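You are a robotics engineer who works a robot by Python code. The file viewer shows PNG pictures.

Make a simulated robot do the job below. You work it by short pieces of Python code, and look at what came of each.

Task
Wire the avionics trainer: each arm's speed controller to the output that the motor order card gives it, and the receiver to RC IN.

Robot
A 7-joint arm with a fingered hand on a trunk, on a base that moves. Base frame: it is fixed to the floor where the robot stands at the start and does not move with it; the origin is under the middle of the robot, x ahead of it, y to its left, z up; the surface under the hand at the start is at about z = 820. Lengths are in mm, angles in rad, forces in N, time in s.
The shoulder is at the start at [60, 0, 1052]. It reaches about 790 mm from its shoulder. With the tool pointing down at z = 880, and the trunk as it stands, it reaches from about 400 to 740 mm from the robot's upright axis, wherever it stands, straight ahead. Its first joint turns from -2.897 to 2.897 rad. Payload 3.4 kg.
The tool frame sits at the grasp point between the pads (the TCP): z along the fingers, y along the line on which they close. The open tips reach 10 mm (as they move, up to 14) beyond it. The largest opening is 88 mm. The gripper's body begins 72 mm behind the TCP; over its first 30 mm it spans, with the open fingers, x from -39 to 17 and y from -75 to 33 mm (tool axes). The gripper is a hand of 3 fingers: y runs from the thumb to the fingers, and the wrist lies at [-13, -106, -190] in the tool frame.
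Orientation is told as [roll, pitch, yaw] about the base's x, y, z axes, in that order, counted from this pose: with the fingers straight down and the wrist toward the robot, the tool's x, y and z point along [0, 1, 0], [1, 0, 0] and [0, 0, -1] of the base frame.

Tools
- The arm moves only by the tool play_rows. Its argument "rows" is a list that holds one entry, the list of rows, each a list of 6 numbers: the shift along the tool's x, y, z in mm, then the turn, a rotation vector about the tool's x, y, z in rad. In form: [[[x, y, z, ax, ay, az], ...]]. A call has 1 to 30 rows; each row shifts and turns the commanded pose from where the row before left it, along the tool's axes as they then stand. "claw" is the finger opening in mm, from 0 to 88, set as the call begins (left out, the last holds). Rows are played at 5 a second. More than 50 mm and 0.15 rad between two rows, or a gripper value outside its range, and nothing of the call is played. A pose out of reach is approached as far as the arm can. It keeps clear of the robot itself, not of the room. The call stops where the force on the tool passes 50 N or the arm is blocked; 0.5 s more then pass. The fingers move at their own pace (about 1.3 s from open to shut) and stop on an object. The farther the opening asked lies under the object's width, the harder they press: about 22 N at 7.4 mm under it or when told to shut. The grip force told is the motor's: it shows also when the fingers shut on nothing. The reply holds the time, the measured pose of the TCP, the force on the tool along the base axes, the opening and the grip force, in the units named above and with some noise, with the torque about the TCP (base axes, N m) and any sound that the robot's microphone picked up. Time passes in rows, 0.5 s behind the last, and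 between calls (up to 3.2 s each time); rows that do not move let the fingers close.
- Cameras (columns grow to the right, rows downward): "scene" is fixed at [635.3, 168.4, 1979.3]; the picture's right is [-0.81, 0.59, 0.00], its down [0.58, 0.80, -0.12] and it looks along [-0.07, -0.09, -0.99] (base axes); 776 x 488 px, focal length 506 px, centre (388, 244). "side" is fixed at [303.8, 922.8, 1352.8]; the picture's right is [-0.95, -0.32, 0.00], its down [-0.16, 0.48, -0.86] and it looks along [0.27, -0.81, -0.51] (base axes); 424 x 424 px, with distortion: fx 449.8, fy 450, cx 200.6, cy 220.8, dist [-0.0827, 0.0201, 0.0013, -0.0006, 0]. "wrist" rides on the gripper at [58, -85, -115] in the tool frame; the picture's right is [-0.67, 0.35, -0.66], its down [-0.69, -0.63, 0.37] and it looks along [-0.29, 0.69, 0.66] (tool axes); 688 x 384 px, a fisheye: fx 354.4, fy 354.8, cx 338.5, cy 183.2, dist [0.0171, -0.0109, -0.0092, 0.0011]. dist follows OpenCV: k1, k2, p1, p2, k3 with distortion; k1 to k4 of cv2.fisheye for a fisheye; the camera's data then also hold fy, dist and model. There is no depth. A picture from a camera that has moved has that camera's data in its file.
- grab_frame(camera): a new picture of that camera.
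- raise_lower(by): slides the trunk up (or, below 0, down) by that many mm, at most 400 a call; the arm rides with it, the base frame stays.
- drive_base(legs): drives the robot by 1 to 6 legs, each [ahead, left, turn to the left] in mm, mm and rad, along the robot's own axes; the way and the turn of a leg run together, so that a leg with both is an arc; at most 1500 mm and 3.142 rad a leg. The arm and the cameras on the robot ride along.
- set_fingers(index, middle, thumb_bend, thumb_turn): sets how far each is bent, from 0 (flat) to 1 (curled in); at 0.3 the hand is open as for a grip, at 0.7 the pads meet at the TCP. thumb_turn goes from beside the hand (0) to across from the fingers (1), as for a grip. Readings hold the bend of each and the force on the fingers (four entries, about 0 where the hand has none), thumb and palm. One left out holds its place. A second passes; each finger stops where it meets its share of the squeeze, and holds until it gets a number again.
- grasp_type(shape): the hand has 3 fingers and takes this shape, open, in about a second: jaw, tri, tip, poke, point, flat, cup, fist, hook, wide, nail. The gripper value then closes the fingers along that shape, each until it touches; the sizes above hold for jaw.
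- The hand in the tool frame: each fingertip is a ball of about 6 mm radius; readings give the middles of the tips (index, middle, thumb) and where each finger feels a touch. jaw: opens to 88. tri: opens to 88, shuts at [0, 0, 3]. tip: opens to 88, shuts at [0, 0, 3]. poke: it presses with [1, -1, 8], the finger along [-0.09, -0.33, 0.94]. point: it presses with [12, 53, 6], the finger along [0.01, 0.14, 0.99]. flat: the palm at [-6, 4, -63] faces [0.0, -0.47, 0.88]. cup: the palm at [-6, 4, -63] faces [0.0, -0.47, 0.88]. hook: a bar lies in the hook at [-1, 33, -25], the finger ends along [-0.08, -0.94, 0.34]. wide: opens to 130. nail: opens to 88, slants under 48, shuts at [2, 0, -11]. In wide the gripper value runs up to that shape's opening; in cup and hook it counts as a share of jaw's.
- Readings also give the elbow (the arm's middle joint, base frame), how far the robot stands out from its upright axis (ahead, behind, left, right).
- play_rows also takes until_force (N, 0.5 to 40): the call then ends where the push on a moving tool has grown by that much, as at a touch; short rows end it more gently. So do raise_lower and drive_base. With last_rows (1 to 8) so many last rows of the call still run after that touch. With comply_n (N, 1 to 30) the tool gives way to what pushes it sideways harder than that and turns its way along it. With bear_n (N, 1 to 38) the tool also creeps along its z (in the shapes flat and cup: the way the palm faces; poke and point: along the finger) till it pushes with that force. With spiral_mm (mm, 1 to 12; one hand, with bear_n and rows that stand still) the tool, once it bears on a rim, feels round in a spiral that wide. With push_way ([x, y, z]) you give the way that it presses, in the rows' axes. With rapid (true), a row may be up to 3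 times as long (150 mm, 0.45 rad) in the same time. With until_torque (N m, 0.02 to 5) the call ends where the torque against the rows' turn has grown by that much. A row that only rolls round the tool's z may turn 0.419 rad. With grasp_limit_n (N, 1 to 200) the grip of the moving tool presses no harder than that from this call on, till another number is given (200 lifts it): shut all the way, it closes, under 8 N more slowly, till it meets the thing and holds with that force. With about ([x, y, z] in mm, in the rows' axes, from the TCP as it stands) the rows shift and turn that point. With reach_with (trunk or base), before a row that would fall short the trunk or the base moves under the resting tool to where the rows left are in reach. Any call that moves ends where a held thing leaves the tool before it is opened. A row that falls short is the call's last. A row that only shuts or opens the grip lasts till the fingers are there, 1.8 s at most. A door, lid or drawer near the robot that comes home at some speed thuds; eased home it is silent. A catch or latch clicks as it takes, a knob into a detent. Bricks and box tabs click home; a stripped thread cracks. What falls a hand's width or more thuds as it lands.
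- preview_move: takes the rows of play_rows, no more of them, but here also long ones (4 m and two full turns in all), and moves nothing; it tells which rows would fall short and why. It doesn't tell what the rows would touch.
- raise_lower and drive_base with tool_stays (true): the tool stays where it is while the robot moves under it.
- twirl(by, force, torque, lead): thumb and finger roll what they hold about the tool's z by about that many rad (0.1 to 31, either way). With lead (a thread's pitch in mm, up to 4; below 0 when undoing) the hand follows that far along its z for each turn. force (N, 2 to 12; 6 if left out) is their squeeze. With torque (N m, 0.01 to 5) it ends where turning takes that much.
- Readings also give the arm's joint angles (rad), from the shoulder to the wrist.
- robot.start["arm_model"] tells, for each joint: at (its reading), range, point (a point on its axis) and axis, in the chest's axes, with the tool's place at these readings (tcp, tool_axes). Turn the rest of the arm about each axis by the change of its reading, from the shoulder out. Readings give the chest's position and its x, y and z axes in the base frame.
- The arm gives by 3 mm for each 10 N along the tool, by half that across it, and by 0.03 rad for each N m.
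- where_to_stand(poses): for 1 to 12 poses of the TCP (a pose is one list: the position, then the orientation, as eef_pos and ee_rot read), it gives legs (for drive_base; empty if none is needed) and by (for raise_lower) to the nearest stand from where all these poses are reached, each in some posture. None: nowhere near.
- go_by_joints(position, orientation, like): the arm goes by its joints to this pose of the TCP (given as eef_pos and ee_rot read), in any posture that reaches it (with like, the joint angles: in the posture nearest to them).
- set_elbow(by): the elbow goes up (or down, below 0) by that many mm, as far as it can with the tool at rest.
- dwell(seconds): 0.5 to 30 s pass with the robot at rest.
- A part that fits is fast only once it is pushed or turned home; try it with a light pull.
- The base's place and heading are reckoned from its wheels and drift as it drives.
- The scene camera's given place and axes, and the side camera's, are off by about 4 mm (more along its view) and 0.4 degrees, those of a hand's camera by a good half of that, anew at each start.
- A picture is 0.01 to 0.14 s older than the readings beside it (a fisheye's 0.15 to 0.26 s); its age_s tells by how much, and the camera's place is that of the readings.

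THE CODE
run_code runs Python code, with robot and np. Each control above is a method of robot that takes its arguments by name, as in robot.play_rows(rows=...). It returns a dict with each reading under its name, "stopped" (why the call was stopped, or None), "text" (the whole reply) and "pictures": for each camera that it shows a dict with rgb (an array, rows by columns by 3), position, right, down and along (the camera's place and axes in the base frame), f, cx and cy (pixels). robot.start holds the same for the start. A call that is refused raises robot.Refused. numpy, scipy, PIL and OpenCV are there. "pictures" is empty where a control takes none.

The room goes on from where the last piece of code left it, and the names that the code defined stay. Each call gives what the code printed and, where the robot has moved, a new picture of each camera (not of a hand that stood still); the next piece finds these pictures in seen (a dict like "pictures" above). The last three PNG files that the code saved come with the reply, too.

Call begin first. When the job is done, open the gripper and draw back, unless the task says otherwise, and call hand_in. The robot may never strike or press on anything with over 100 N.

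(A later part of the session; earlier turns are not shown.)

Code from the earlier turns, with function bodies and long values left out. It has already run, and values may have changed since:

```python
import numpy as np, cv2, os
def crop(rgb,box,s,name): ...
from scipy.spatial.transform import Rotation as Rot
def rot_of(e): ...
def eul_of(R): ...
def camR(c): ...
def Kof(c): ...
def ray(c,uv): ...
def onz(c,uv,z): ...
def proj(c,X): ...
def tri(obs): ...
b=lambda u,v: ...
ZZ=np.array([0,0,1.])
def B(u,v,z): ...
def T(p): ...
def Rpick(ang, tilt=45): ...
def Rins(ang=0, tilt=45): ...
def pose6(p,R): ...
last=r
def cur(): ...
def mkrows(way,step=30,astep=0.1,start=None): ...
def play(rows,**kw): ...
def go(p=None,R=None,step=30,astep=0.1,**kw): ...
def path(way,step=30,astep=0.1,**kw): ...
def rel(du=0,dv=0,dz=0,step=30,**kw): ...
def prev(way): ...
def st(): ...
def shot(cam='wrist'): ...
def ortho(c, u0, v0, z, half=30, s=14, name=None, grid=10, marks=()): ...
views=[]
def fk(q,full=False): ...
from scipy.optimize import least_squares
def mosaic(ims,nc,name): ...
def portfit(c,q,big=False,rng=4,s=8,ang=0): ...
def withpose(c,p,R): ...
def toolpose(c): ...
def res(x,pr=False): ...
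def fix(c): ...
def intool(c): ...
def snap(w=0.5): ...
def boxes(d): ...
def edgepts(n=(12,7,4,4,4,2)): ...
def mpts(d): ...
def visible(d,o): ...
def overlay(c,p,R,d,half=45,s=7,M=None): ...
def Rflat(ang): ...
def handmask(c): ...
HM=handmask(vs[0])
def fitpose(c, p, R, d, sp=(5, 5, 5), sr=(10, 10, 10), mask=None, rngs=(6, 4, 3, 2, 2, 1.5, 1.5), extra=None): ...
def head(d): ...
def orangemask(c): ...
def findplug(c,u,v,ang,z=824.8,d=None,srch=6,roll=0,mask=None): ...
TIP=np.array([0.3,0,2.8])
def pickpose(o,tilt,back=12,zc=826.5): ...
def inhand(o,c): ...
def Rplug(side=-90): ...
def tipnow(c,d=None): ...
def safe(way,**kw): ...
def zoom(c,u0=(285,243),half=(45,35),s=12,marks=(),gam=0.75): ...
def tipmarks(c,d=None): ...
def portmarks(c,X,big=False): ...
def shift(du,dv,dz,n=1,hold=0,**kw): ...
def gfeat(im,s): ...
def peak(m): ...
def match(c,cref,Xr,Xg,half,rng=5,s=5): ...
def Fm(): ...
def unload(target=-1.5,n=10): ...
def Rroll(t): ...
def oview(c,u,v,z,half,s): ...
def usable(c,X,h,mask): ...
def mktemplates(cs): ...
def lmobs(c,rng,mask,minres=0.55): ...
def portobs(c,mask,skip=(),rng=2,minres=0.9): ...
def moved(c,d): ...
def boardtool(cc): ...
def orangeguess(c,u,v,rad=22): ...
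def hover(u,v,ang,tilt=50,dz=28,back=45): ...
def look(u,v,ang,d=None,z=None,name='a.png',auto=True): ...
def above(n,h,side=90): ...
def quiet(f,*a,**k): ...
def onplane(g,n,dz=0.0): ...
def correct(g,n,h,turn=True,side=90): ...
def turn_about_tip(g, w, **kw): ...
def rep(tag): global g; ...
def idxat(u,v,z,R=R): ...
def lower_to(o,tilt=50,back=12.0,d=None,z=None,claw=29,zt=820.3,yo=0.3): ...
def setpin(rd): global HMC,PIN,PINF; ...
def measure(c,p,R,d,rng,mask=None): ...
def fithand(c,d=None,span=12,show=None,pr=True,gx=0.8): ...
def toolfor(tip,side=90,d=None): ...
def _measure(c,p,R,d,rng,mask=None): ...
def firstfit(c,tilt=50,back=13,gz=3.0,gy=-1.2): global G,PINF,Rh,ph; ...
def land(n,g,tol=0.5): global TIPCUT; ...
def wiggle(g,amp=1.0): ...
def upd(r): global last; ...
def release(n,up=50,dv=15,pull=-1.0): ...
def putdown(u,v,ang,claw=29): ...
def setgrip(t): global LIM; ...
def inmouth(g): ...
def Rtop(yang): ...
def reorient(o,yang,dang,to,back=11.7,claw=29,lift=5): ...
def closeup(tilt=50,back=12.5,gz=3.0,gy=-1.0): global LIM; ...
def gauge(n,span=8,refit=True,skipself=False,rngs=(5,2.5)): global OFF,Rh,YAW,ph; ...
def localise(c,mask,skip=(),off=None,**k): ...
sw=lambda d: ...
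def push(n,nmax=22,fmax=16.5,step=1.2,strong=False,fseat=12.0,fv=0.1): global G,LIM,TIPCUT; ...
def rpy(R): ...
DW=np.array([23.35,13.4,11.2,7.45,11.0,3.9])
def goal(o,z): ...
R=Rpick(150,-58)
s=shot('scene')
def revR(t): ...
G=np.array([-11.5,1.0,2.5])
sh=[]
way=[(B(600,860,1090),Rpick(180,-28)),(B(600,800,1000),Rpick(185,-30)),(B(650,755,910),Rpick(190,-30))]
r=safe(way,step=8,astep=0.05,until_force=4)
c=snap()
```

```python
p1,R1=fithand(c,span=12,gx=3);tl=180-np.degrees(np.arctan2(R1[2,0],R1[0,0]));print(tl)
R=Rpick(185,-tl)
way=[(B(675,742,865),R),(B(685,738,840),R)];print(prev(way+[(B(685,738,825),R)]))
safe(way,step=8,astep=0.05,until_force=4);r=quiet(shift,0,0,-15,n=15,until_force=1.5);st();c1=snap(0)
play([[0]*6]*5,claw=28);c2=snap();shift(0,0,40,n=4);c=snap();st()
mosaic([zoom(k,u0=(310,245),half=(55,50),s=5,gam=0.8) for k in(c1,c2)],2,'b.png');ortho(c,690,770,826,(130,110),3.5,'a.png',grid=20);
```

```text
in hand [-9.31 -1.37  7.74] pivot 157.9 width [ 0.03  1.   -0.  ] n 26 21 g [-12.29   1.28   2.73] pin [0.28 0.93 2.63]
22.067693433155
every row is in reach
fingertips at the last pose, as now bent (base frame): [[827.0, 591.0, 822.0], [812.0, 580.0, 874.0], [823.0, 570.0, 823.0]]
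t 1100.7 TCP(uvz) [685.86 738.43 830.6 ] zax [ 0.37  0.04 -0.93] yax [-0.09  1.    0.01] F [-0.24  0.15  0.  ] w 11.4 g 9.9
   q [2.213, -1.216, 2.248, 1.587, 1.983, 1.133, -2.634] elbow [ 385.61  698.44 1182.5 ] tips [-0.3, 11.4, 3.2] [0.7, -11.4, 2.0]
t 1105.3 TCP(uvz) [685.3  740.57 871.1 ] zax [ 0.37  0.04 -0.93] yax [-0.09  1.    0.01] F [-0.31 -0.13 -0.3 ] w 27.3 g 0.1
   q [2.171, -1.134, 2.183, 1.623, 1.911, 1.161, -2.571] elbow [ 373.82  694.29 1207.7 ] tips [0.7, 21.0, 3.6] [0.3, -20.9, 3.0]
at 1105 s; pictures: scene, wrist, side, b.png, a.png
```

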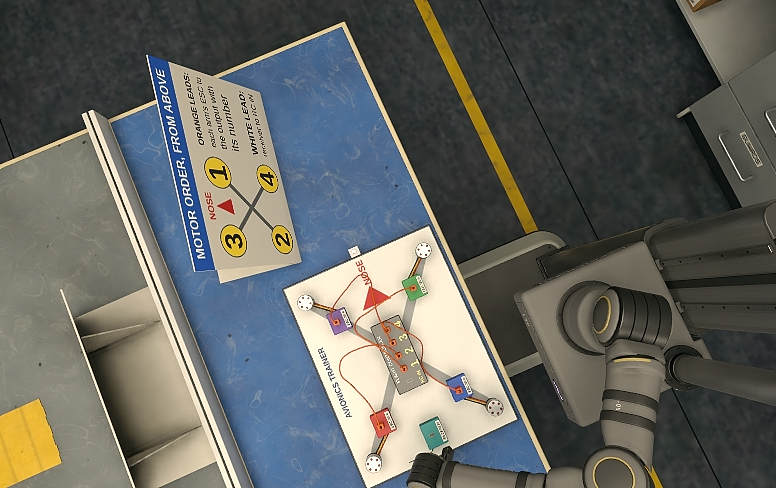

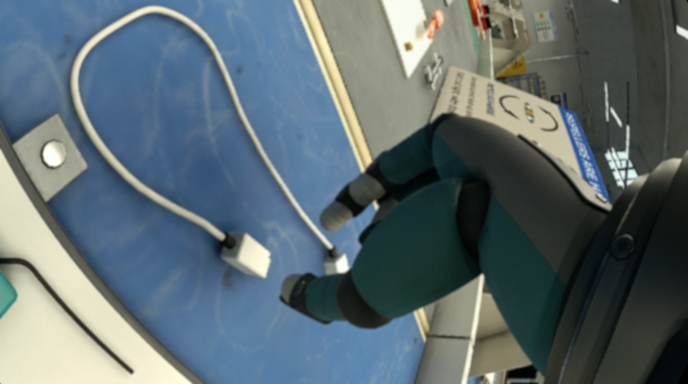

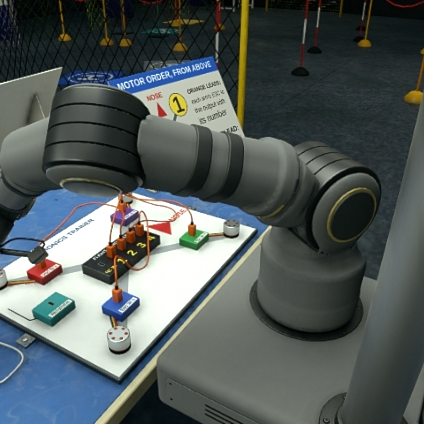

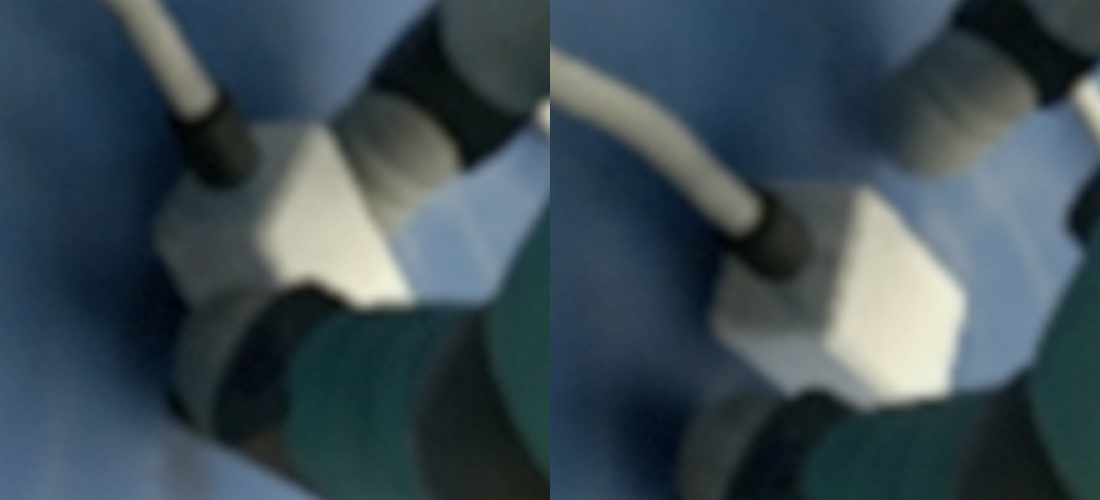

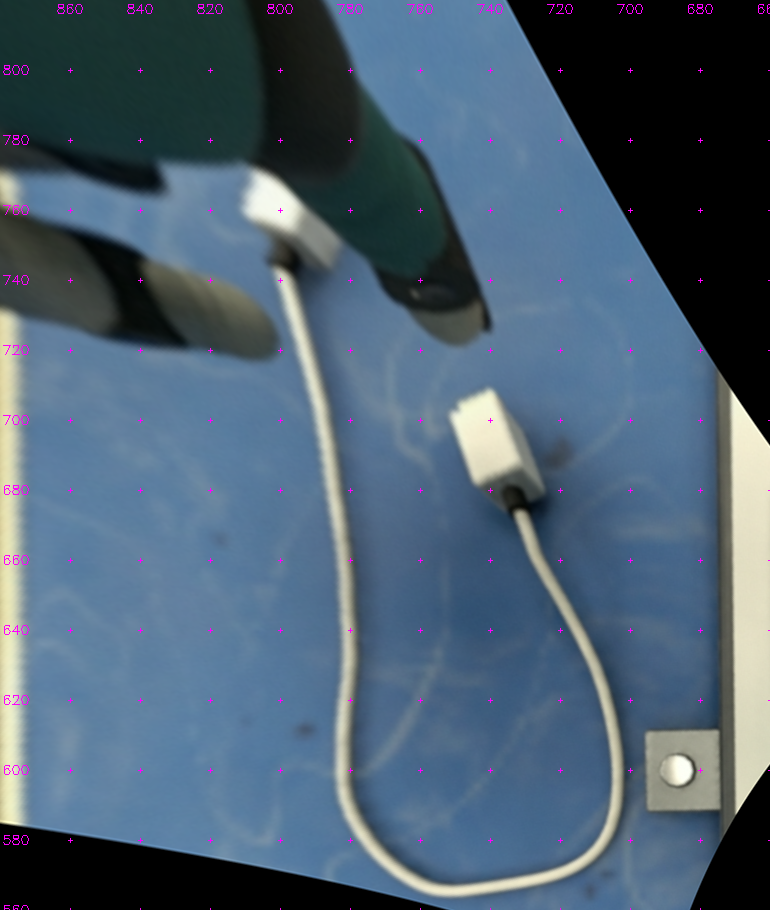

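```python
s2=shot('side');s=shot('scene')
ims=[ortho(k,650,650,z,(55,35),4,grid=20) for z in(834,845) for k in (c,s2)]
mosaic(ims,4,'a.png')
o=findplug(c,699,740,22,z=826,d=DW,srch=4)
```

```text
plug front [701.51 741.57 826.01] head 21.0 56 45
at 1105 s; pictures: a.png
```

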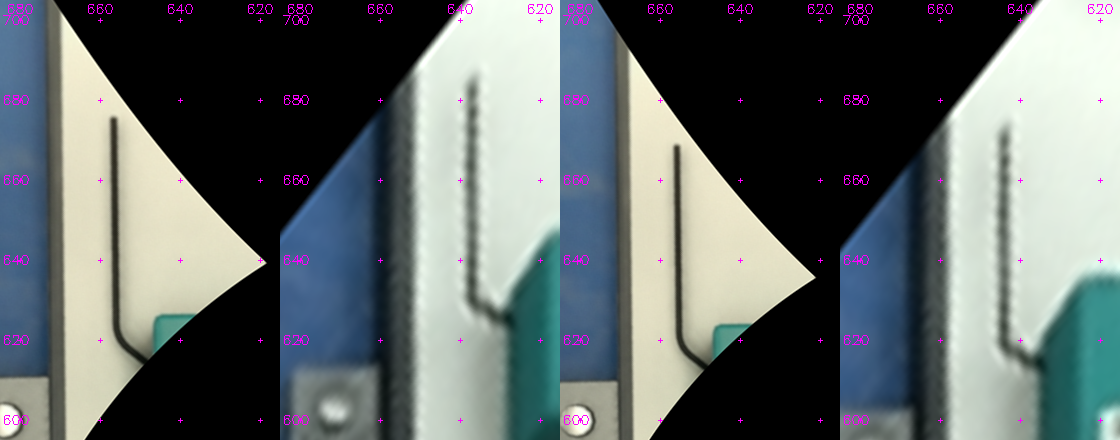

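```python
safe([(B(700,745,1010),Rtop(60)),(B(720,745,1040),Rtop(0))],step=20,astep=0.12)
r=upd(robot.drive_base(legs=[[-60,0,0]],until_force=8));r=upd(robot.raise_lower(by=-60,until_force=8));print(T(last['chest position']));st()
way=[(B(660,728,920),Rpick(40,35)),hover(701,741,21,dz=38,back=48)];print(prev(way+[(B(690,737,826),Rpick(21,50))]))
safe(way,step=15,astep=0.1,until_force=6);c,o=look(701,741,21,d=DW,auto=False);st()
```

```text
[  91.26  511.45 1055.3 ]
t 1115.2 TCP(uvz) [659.49 744.18 980.  ] zax [ 0.   -0.01 -1.  ] yax [1. 0. 0.] F [0.06 0.22 0.4 ] w 27.3 g 0.1
   q [1.805, -1.176, 1.611, 1.459, 1.257, 0.934, -0.148] elbow [ 240.23  738.38 1151.3 ] tips [0.7, 21.0, 3.6] [0.3, -20.9, 3.0]
every row is in reach
fingertips at the last pose, as now bent (base frame): [[833.0, 558.0, 824.0], [794.0, 575.0, 845.0], [827.0, 598.0, 824.0]]
plug front [698.5 744.  825.2] head 28.4 51 41
t 1121.1 TCP(uvz) [656.8  724.59 861.8 ] zax [ 0.71  0.27 -0.64] yax [ 0.36 -0.93  0.  ] F [-0.18  0.    0.46] w 27.1 g 0.0
   q [1.546, -1.48, 1.878, 1.745, 0.737, 0.337, 2.012] elbow [ 180.59  772.22 1070.5 ] tips [0.7, 21.0, 3.6] [0.3, -20.9, 3.0]
at 1121 s; pictures: scene, wrist, side, a.png
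```

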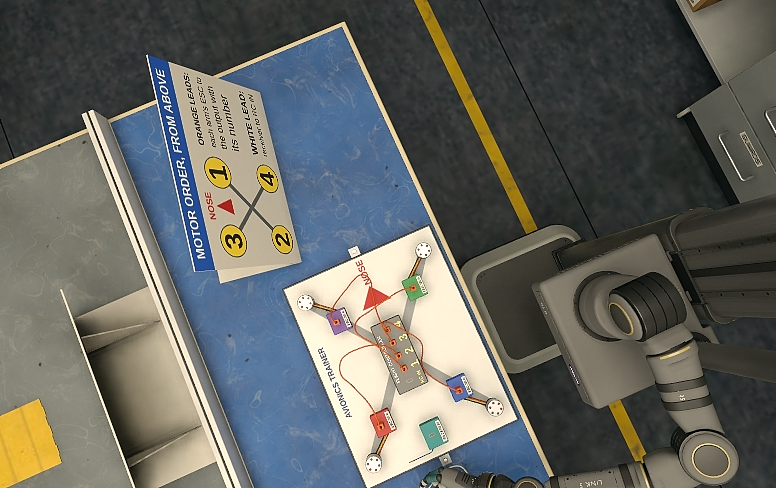

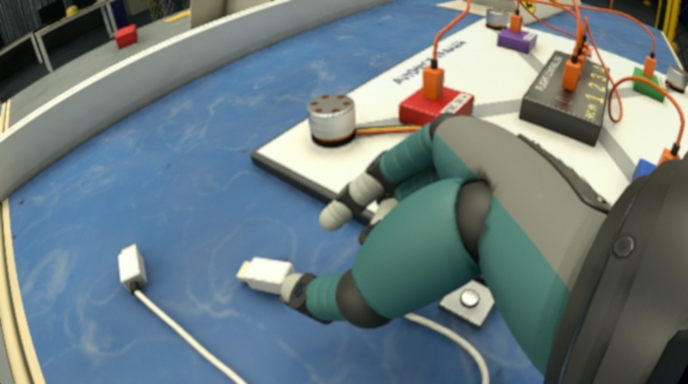

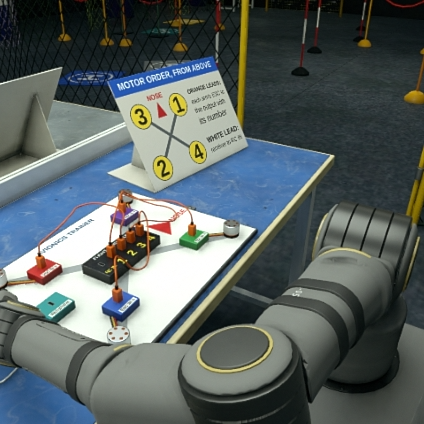

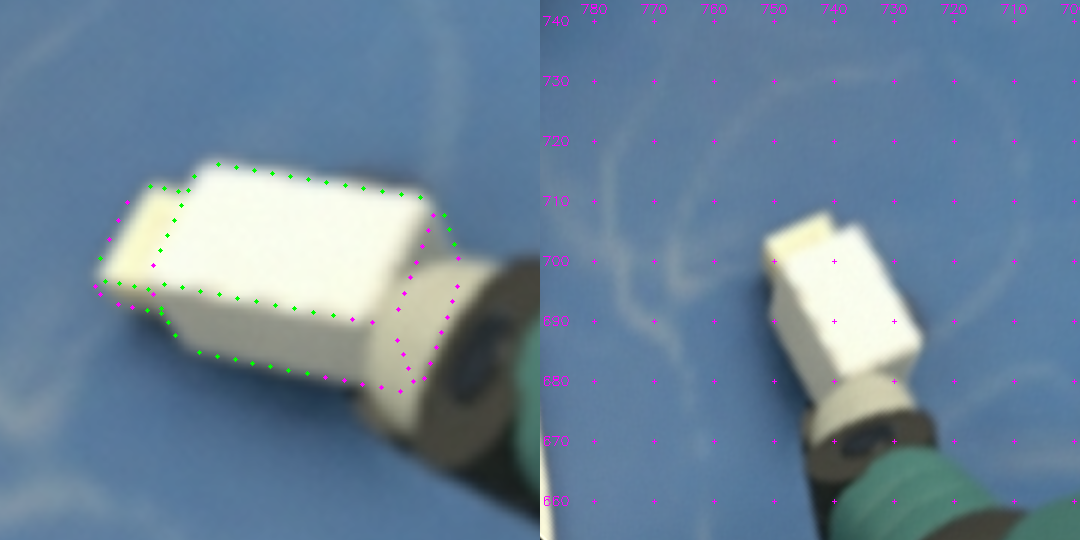

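```python
def nearview(P): return min(views[-40:],key=lambda k:np.linalg.norm(T(k['tool'][0])-P))
obs=[(c,698.5,744,28.4),(nearview([877,242,891]),901.8,211,-59.5),(nearview([877,242,891]),936,231,-59.5),(nearview([897,222,846]),903.3,211.6,-59.1),(nearview([685,740,871]),701.5,741.6,26)]
def jointfit(obs,d0,z=825.6):
    P=[]
    for k,u,v,a in obs:
        o_=quiet(findplug,k,u,v,a,z=z,d=d0,srch=4);t=T(o_[0]);P.append([t[0],t[1],head(o_[1][:,0])])
    x=np.r_[d0,np.ravel(P)];n=len(obs)
    f=lambda x,i:(B(x[6+3*i],x[7+3*i],z),Rflat(x[8+3*i]))
    for rng in(5,4,3,2,2,1.5,1.5):
        Ms=[measure(obs[i][0],*f(x,i),x[:6],rng,HM) for i in range(n)]
        def rs(x):
            out=[(x[:6]-d0)/2]
            for i in range(n):
                pp,RR=f(x,i);uv,nn,ok=Ms[i];e=((proj(obs[i][0],mpts(x[:6])@RR.T+pp)-uv)*nn).sum(1)[ok]
                out.append(np.sign(e)*np.sqrt(np.log1p((e/(rng/4))**2)))
            return np.concatenate(out)
        x=least_squares(rs,x).x
    print(x[:6],x[6:].reshape(-1,3))
    mosaic([overlay(obs[i][0],*f(x,i),x[:6],half=36,s=7,M=Ms[i]) for i in range(n)],3,'a.png');return x
x=jointfit(obs,np.array([21.5,13.4,11.2,7.45,11,3.9]))
```

```text
[24.38 14.01 10.17  6.77 11.16  3.47] [[698.34 744.03  28.7 ]
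 [902.93 209.98 -58.59]
 [937.49 230.96 -59.19]
 [904.25 210.97 -58.59]
 [702.34 742.2   20.64]]
at 1121 s; pictures: a.png
```

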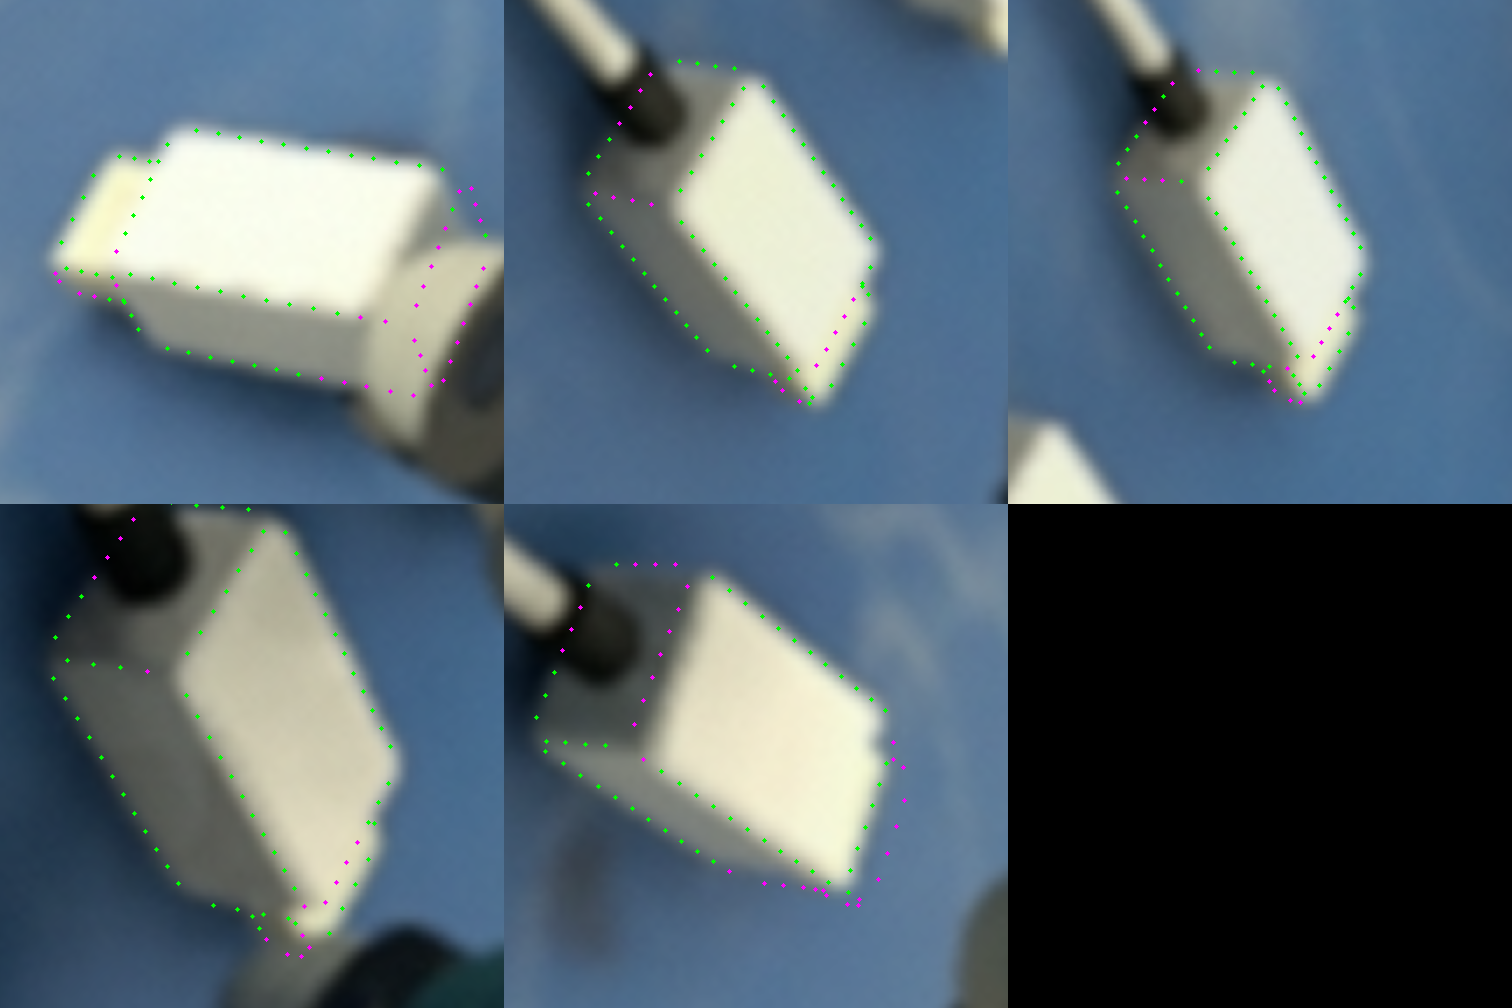

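```python
DW=np.array([23.35,13.4,11.2,7.45,11.0,3.9]);ims=[]
for k in(c,obs[4][0]):
    best=None
    for pt in(0,10,20,26):
        for du in(-3,0,3):
            Rr=Rflat(27)@Rot.from_euler('y',pt,degrees=True).as_matrix()
            def ex(pp,RR): return np.r_[(pp[2]-RR[2,2]*5.6-819.8)/0.3,RR[2,1]/0.01]
            o_=fitpose(k,B(698+du,742+du*.5,825.2),Rr,DW,(6,6,6),(3,10,8),HM,extra=ex)
            if best is None or o_[3]['inl']>best[3]['inl']: best=o_
    print(T(best[0]),T(best[1][:,0]),head(best[1][:,0]),best[3]['n'],best[3]['inl']);ims.append(overlay(k,best[0],best[1],DW,half=36,s=8,M=best[2]))
mosaic(ims,2,'a.png')
```

```text
[697.86 743.78 825.38] [ 0.91  0.41 -0.12] 24.2156876862372 58 54
[699.56 741.   825.38] [ 0.91  0.39 -0.14] 23.316246868466166 62 54
at 1121 s; pictures: a.png
```

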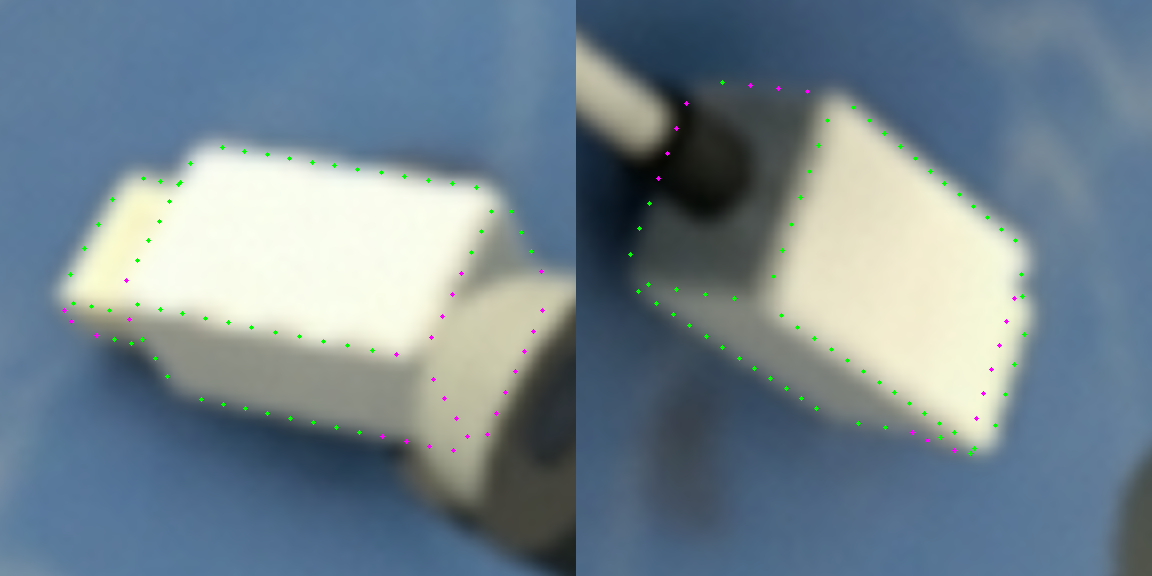

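```python
def findp(k,u,v,ang,d=None,z0=819.8):
    d=DW if d is None else d;best=None;dd=T(Rflat(ang)[:,0])
    for pt in(0,8,16):
        for du in(-3,0,3):
            Rr=Rflat(ang)@Rot.from_euler('y',pt,degrees=True).as_matrix()
            def ex(pp,RR): return np.r_[(pp[2]-RR[2,2]*5.6-z0)/0.3,RR[2,1]/0.01]
            o_=fitpose(k,B(u+du*dd[0],v+du*dd[1],z0+5.5),Rr,d,(6,6,6),(3,8,8),HM,extra=ex)
            if best is None or o_[3]['inl']>best[3]['inl']: best=o_
    print('front',T(best[0]),'head %.1f pitch %.1f'%(head(best[1][:,0]),-np.degrees(np.arcsin(best[1][2,0]))),best[3]['n'],best[3]['inl']);return best
def lower2(o,tilt,back=13,claw=28,yo=0.5):
    ang=head(o[1][:,0]);R=Rpick(ang,tilt)
    def goal(o):
        g=o[0]-back*o[1][:,0]+R[:,1]*yo;g[2]=827.7;return g-R@TIP
    pg=goal(o);safe([(pg+ZZ*24,R),(pg+ZZ*8,R)],step=10,claw=claw,until_force=4);c=snap()
    t=T(o[0]);o=findp(c,t[0],t[1],ang);e=T(goal(o)-c['tool'][0]);print('residual',e)
    if np.hypot(e[0],e[1])>6: raise RuntimeError('plug not where expected')
    shift(e[0],e[1],0);r=shift(0,0,-14,n=14,until_force=2.5);c=snap();st();print('touch',last.get('touch'),last['finger forces']);return c,o
quiet(lambda:upd(robot.set_elbow(by=170)));st();c=snap();o=findp(c,698,744,24)
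c,o=lower2(o,45)
DD=np.array([22.83,12.86,11.47,7.67,10.8,3.82]);mosaic([overlay(c,o[0],o[1],DW,M=o[2],s=7)],1,'a.png')
```

```text
t 1122.6 TCP(uvz) [656.78 724.69 861.7 ] zax [ 0.71  0.27 -0.65] yax [ 0.36 -0.93  0.  ] F [0.25 0.26 0.  ] w 27.1 g 0.0
   q [1.682, -1.175, 2.133, 1.751, -0.414, 0.293, 2.911] elbow [ 209.54  750.98 1136.2 ] tips [0.7, 21.0, 3.6] [0.3, -20.9, 3.0]
front [697.8  743.75 825.38] head 24.1 pitch 6.9 58 57
front [696.85 744.06 825.63] head 23.8 pitch 7.0 58 46
residual [ 0.17  0.72 -8.78]
STOPPED: stopped in row 11: the force on the tool changed by as much as was ask
t 1129.4 TCP(uvz) [685.28 736.37 830.2 ] zax [ 0.65  0.29 -0.7 ] yax [ 0.4  -0.92 -0.  ] F [-0.42  0.02  0.8 ] w 29.6 g 0.1
   q [1.833, -1.251, 2.204, 1.555, -0.264, 0.312, 2.684] elbow [ 244.74  749.87 1116.7 ] tips [0.7, 21.0, 3.6] [-0.2, -21.5, 2.2]
touch None [0.2, 0.0, 0.1, 0.0, 0.0, 0.1]
at 1129 s; pictures: scene, wrist, side, a.png
```

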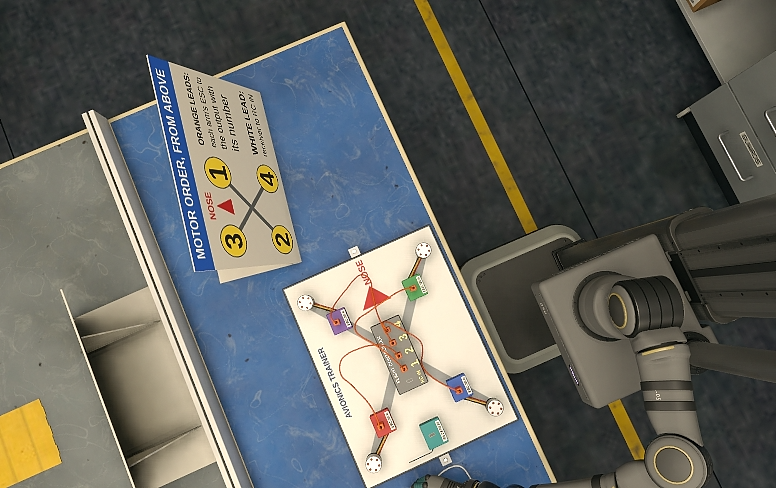

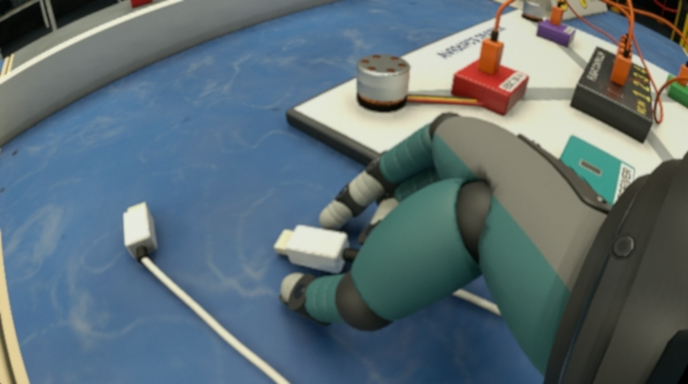

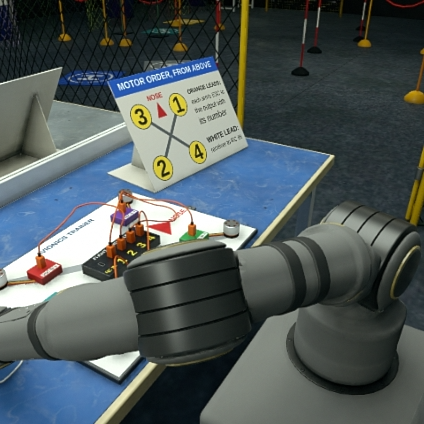

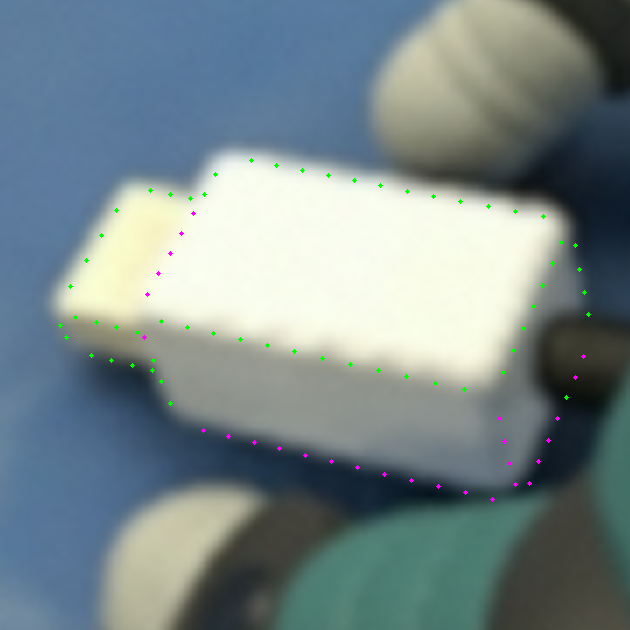

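```python
c3,sh=closeup(52,back=13,gz=1.5);mosaic(sh,1,'a.png')
for gz in(0.5,1.5,2.5):
    G[2]=gz;fithand(c3,span=4)
```

```text
t 1133.8 TCP(uvz) [683.31 736.46 843.  ] zax [ 0.65  0.29 -0.7 ] yax [ 0.4  -0.92 -0.  ] F [-0.38  0.36 -0.11] w 8.1 g 9.9
   q [1.824, -1.216, 2.196, 1.571, -0.265, 0.321, 2.662] elbow [ 239.77  745.85 1127.5 ] tips [-0.2, 9.8, 2.9] [0.3, -11.1, 3.9]
touch [[0.1, 7.1, 3.5], None, [0.2, -7.3, 3.3]]
in hand [ 7.07 -2.64 11.76] pivot 53.4 width [-0.02 -1.   -0.01] n 44 37 g [-12.03  -0.83   1.26] pin [ 0.12 -0.29  3.4 ]
in hand [ 7.31 -3.06 11.12] pivot 53.8 width [-0.02 -1.   -0.  ] n 44 36 g [-11.67  -1.34   0.59] pin [ 0.12 -0.29  3.4 ]
in hand [ 7.07 -2.64 11.76] pivot 53.4 width [-0.02 -1.   -0.01] n 44 37 g [-12.03  -0.83   1.26] pin [ 0.12 -0.29  3.4 ]
in hand [ 6.82 -2.21 12.4 ] pivot 52.9 width [-0.03 -1.   -0.01] n 44 36 g [-12.38  -0.32   1.94] pin [ 0.12 -0.29  3.4 ]
at 1134 s; pictures: scene, wrist, side, a.png
```

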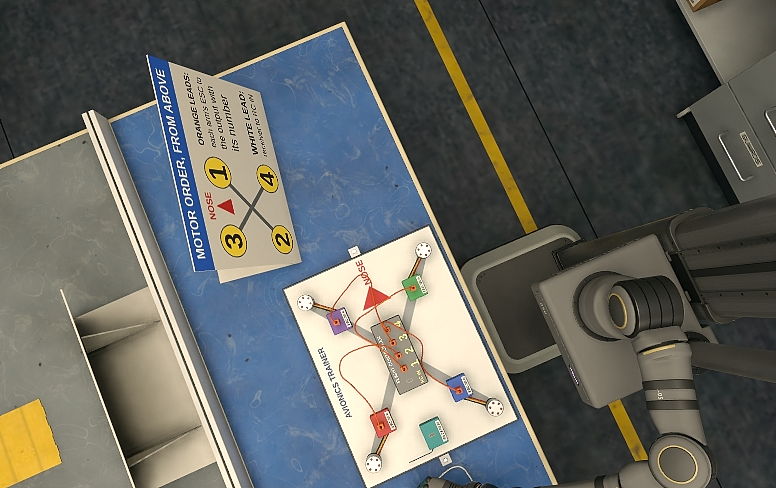

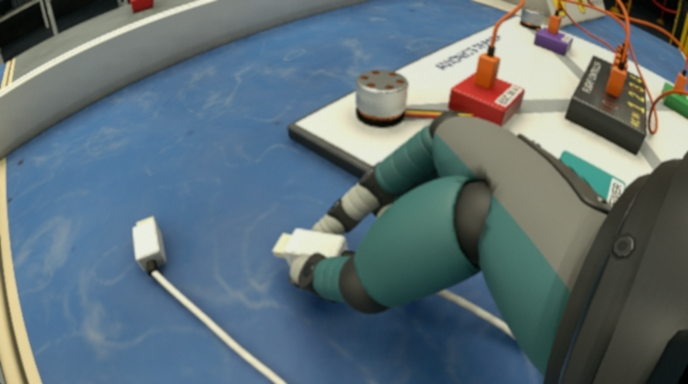

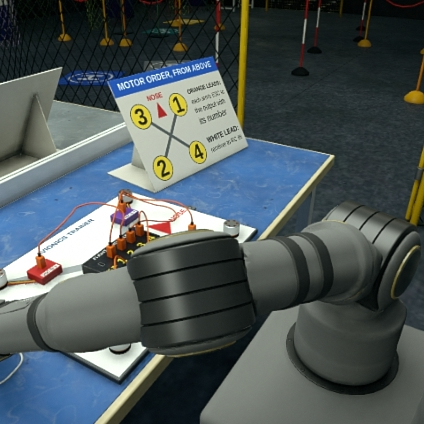

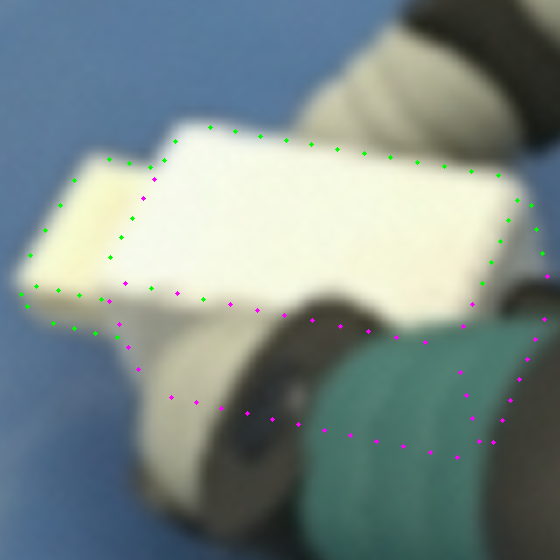

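```python
G=np.array([-12,-1.0,1.1]);ph,Rh=fithand(c3,span=4)
OFF=np.array([5.,-9,0]);YAW=-12;p,R=above('RC',50)
way=[(B(700,730,950),Rpick(30,42)),(B(720,660,990),Rpick(62,28)),(B(670,570,980),Rroll(0)),(p+B(15,20,25),Rroll(-25)),(p,R)]
print(prev(way+[above('RC',-8)]))
r=safe(way[:3],step=10,astep=0.08,until_force=4);print(r['stopped']);c=snap();st()
s=shot('scene');crop(s['rgb'],(270,260,550,488),4,'a.png');s2=shot('side');crop(s2['rgb'],(0,100,300,400),3.5,'c.png')
```

```text
in hand [ 7.17 -2.81 11.51] pivot 53.6 width [-0.02 -1.   -0.  ] n 44 37 g [-11.89  -1.03   0.99] pin [ 0.12 -0.29  3.4 ]
every row is in reach
fingertips at the last pose, as now bent (base frame): [[703.0, 351.0, 864.0], [696.0, 379.0, 910.0], [682.0, 356.0, 864.0]]
None
t 1147.3 TCP(uvz) [670.67 571.33 979.4 ] zax [-0. -0. -1.] yax [ 1.  0. -0.] F [ 0.05  0.2  -0.25] w 9.0 g 10.1
   q [2.44, -0.464, 2.417, 1.688, 0.503, 0.483, -0.248] elbow [ 270.92  585.83 1275.1 ] tips [0.3, 8.9, 3.4] [0.2, -11.5, 2.0]
at 1147 s; pictures: scene, wrist, side, a.png, c.png
```

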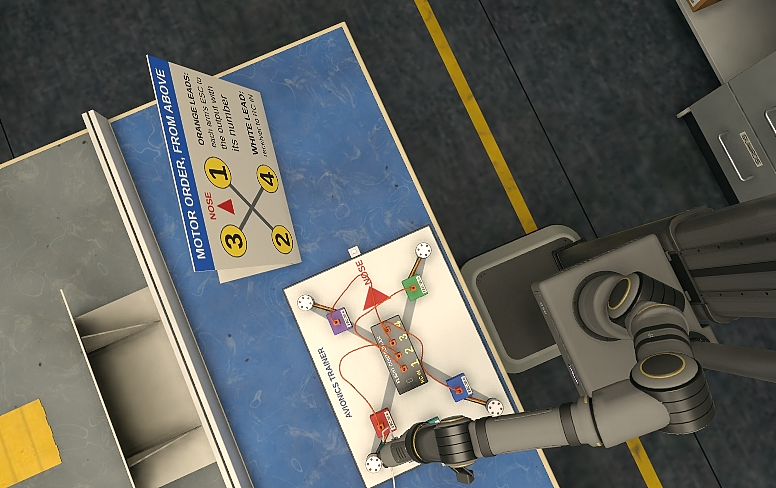

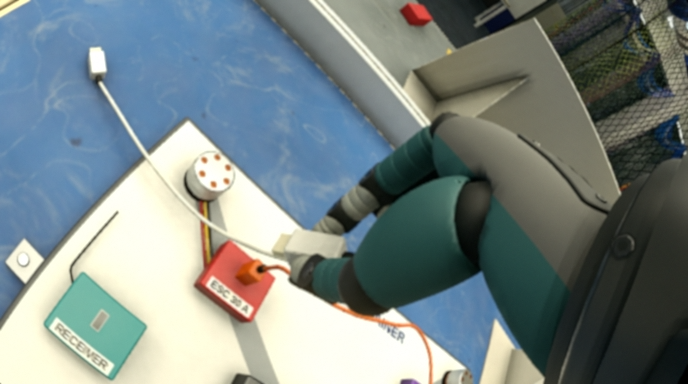

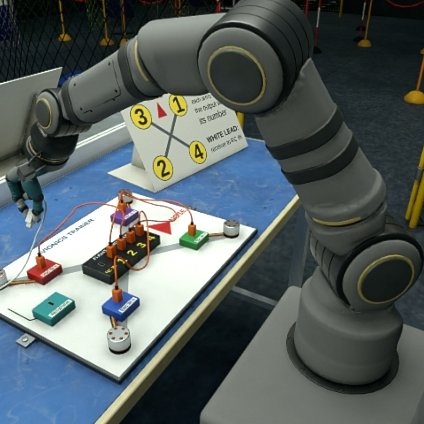

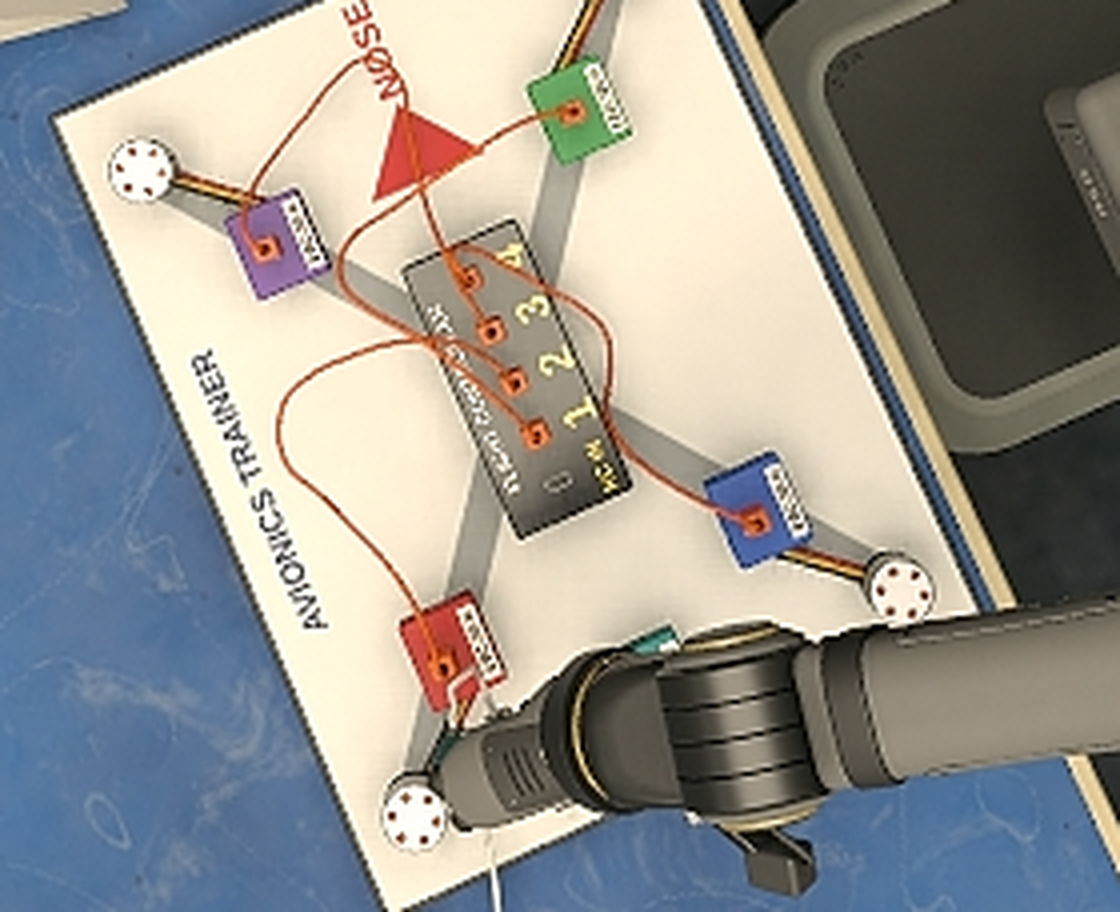

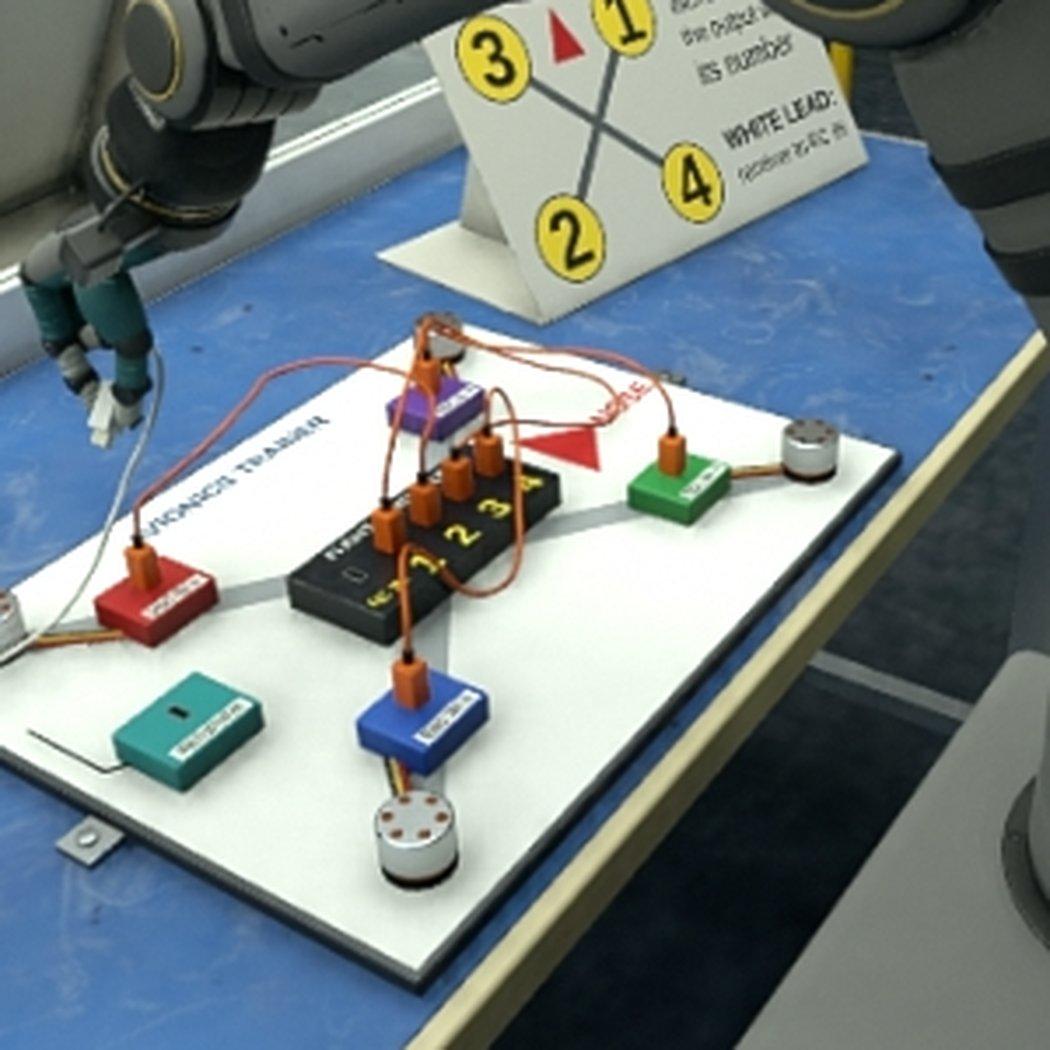

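```python
ph,Rh=fithand(c,span=8);p,R=above('RC',45)
r=safe([(p+B(25,40,22),Rroll(-25)),(p,R)],step=8,astep=0.06,until_force=4);print(r['stopped']);st()
g=gauge('RC',rngs=(14,5,2.5));mosaic([g['im']],1,'a.png')
s=shot('scene');crop(s['rgb'],(270,260,550,488),4,'b.png')
```

```text
in hand [ 7.49 -3.09 11.32] pivot 51.8 width [-0.02 -1.   -0.01] n 44 36 g [-12.05  -0.96   1.18] pin [ 0.17 -0.56  3.18]
None
t 1152.8 TCP(uvz) [603.09 492.45 920.5 ] zax [ 0.01 -0.62 -0.79] yax [1.   0.   0.01] F [-0.22  0.06 -0.7 ] w 9.0 g 10.4
   q [1.82, -0.871, 1.862, 2.063, 0.227, 0.218, -0.016] elbow [ 237.45  700.99 1215.2 ] tips [0.3, 8.9, 3.4] [0.2, -11.5, 2.0]
loc n 11 med px 0.16 max 0.5 d [  5.58 -12.2    0.22  -1.61   2.04 -14.05] sd [0.16 0.2  0.19 0.77]
in hand [ 7.5  -2.95 11.75] pivot 54.2 width [ 0.01 -1.   -0.  ] n 51 42 g [-12.57  -0.98   1.02] pin [ 0.16 -0.64  3.01]
tip-port [-1.55 -4.26 45.38] axis [ 0.01 -0.04 -1.  ] width [-1.    0.02 -0.01] F [-0.24 -0.15 -0.1 ]
at 1155 s; pictures: scene, wrist, side, a.png, b.png
```

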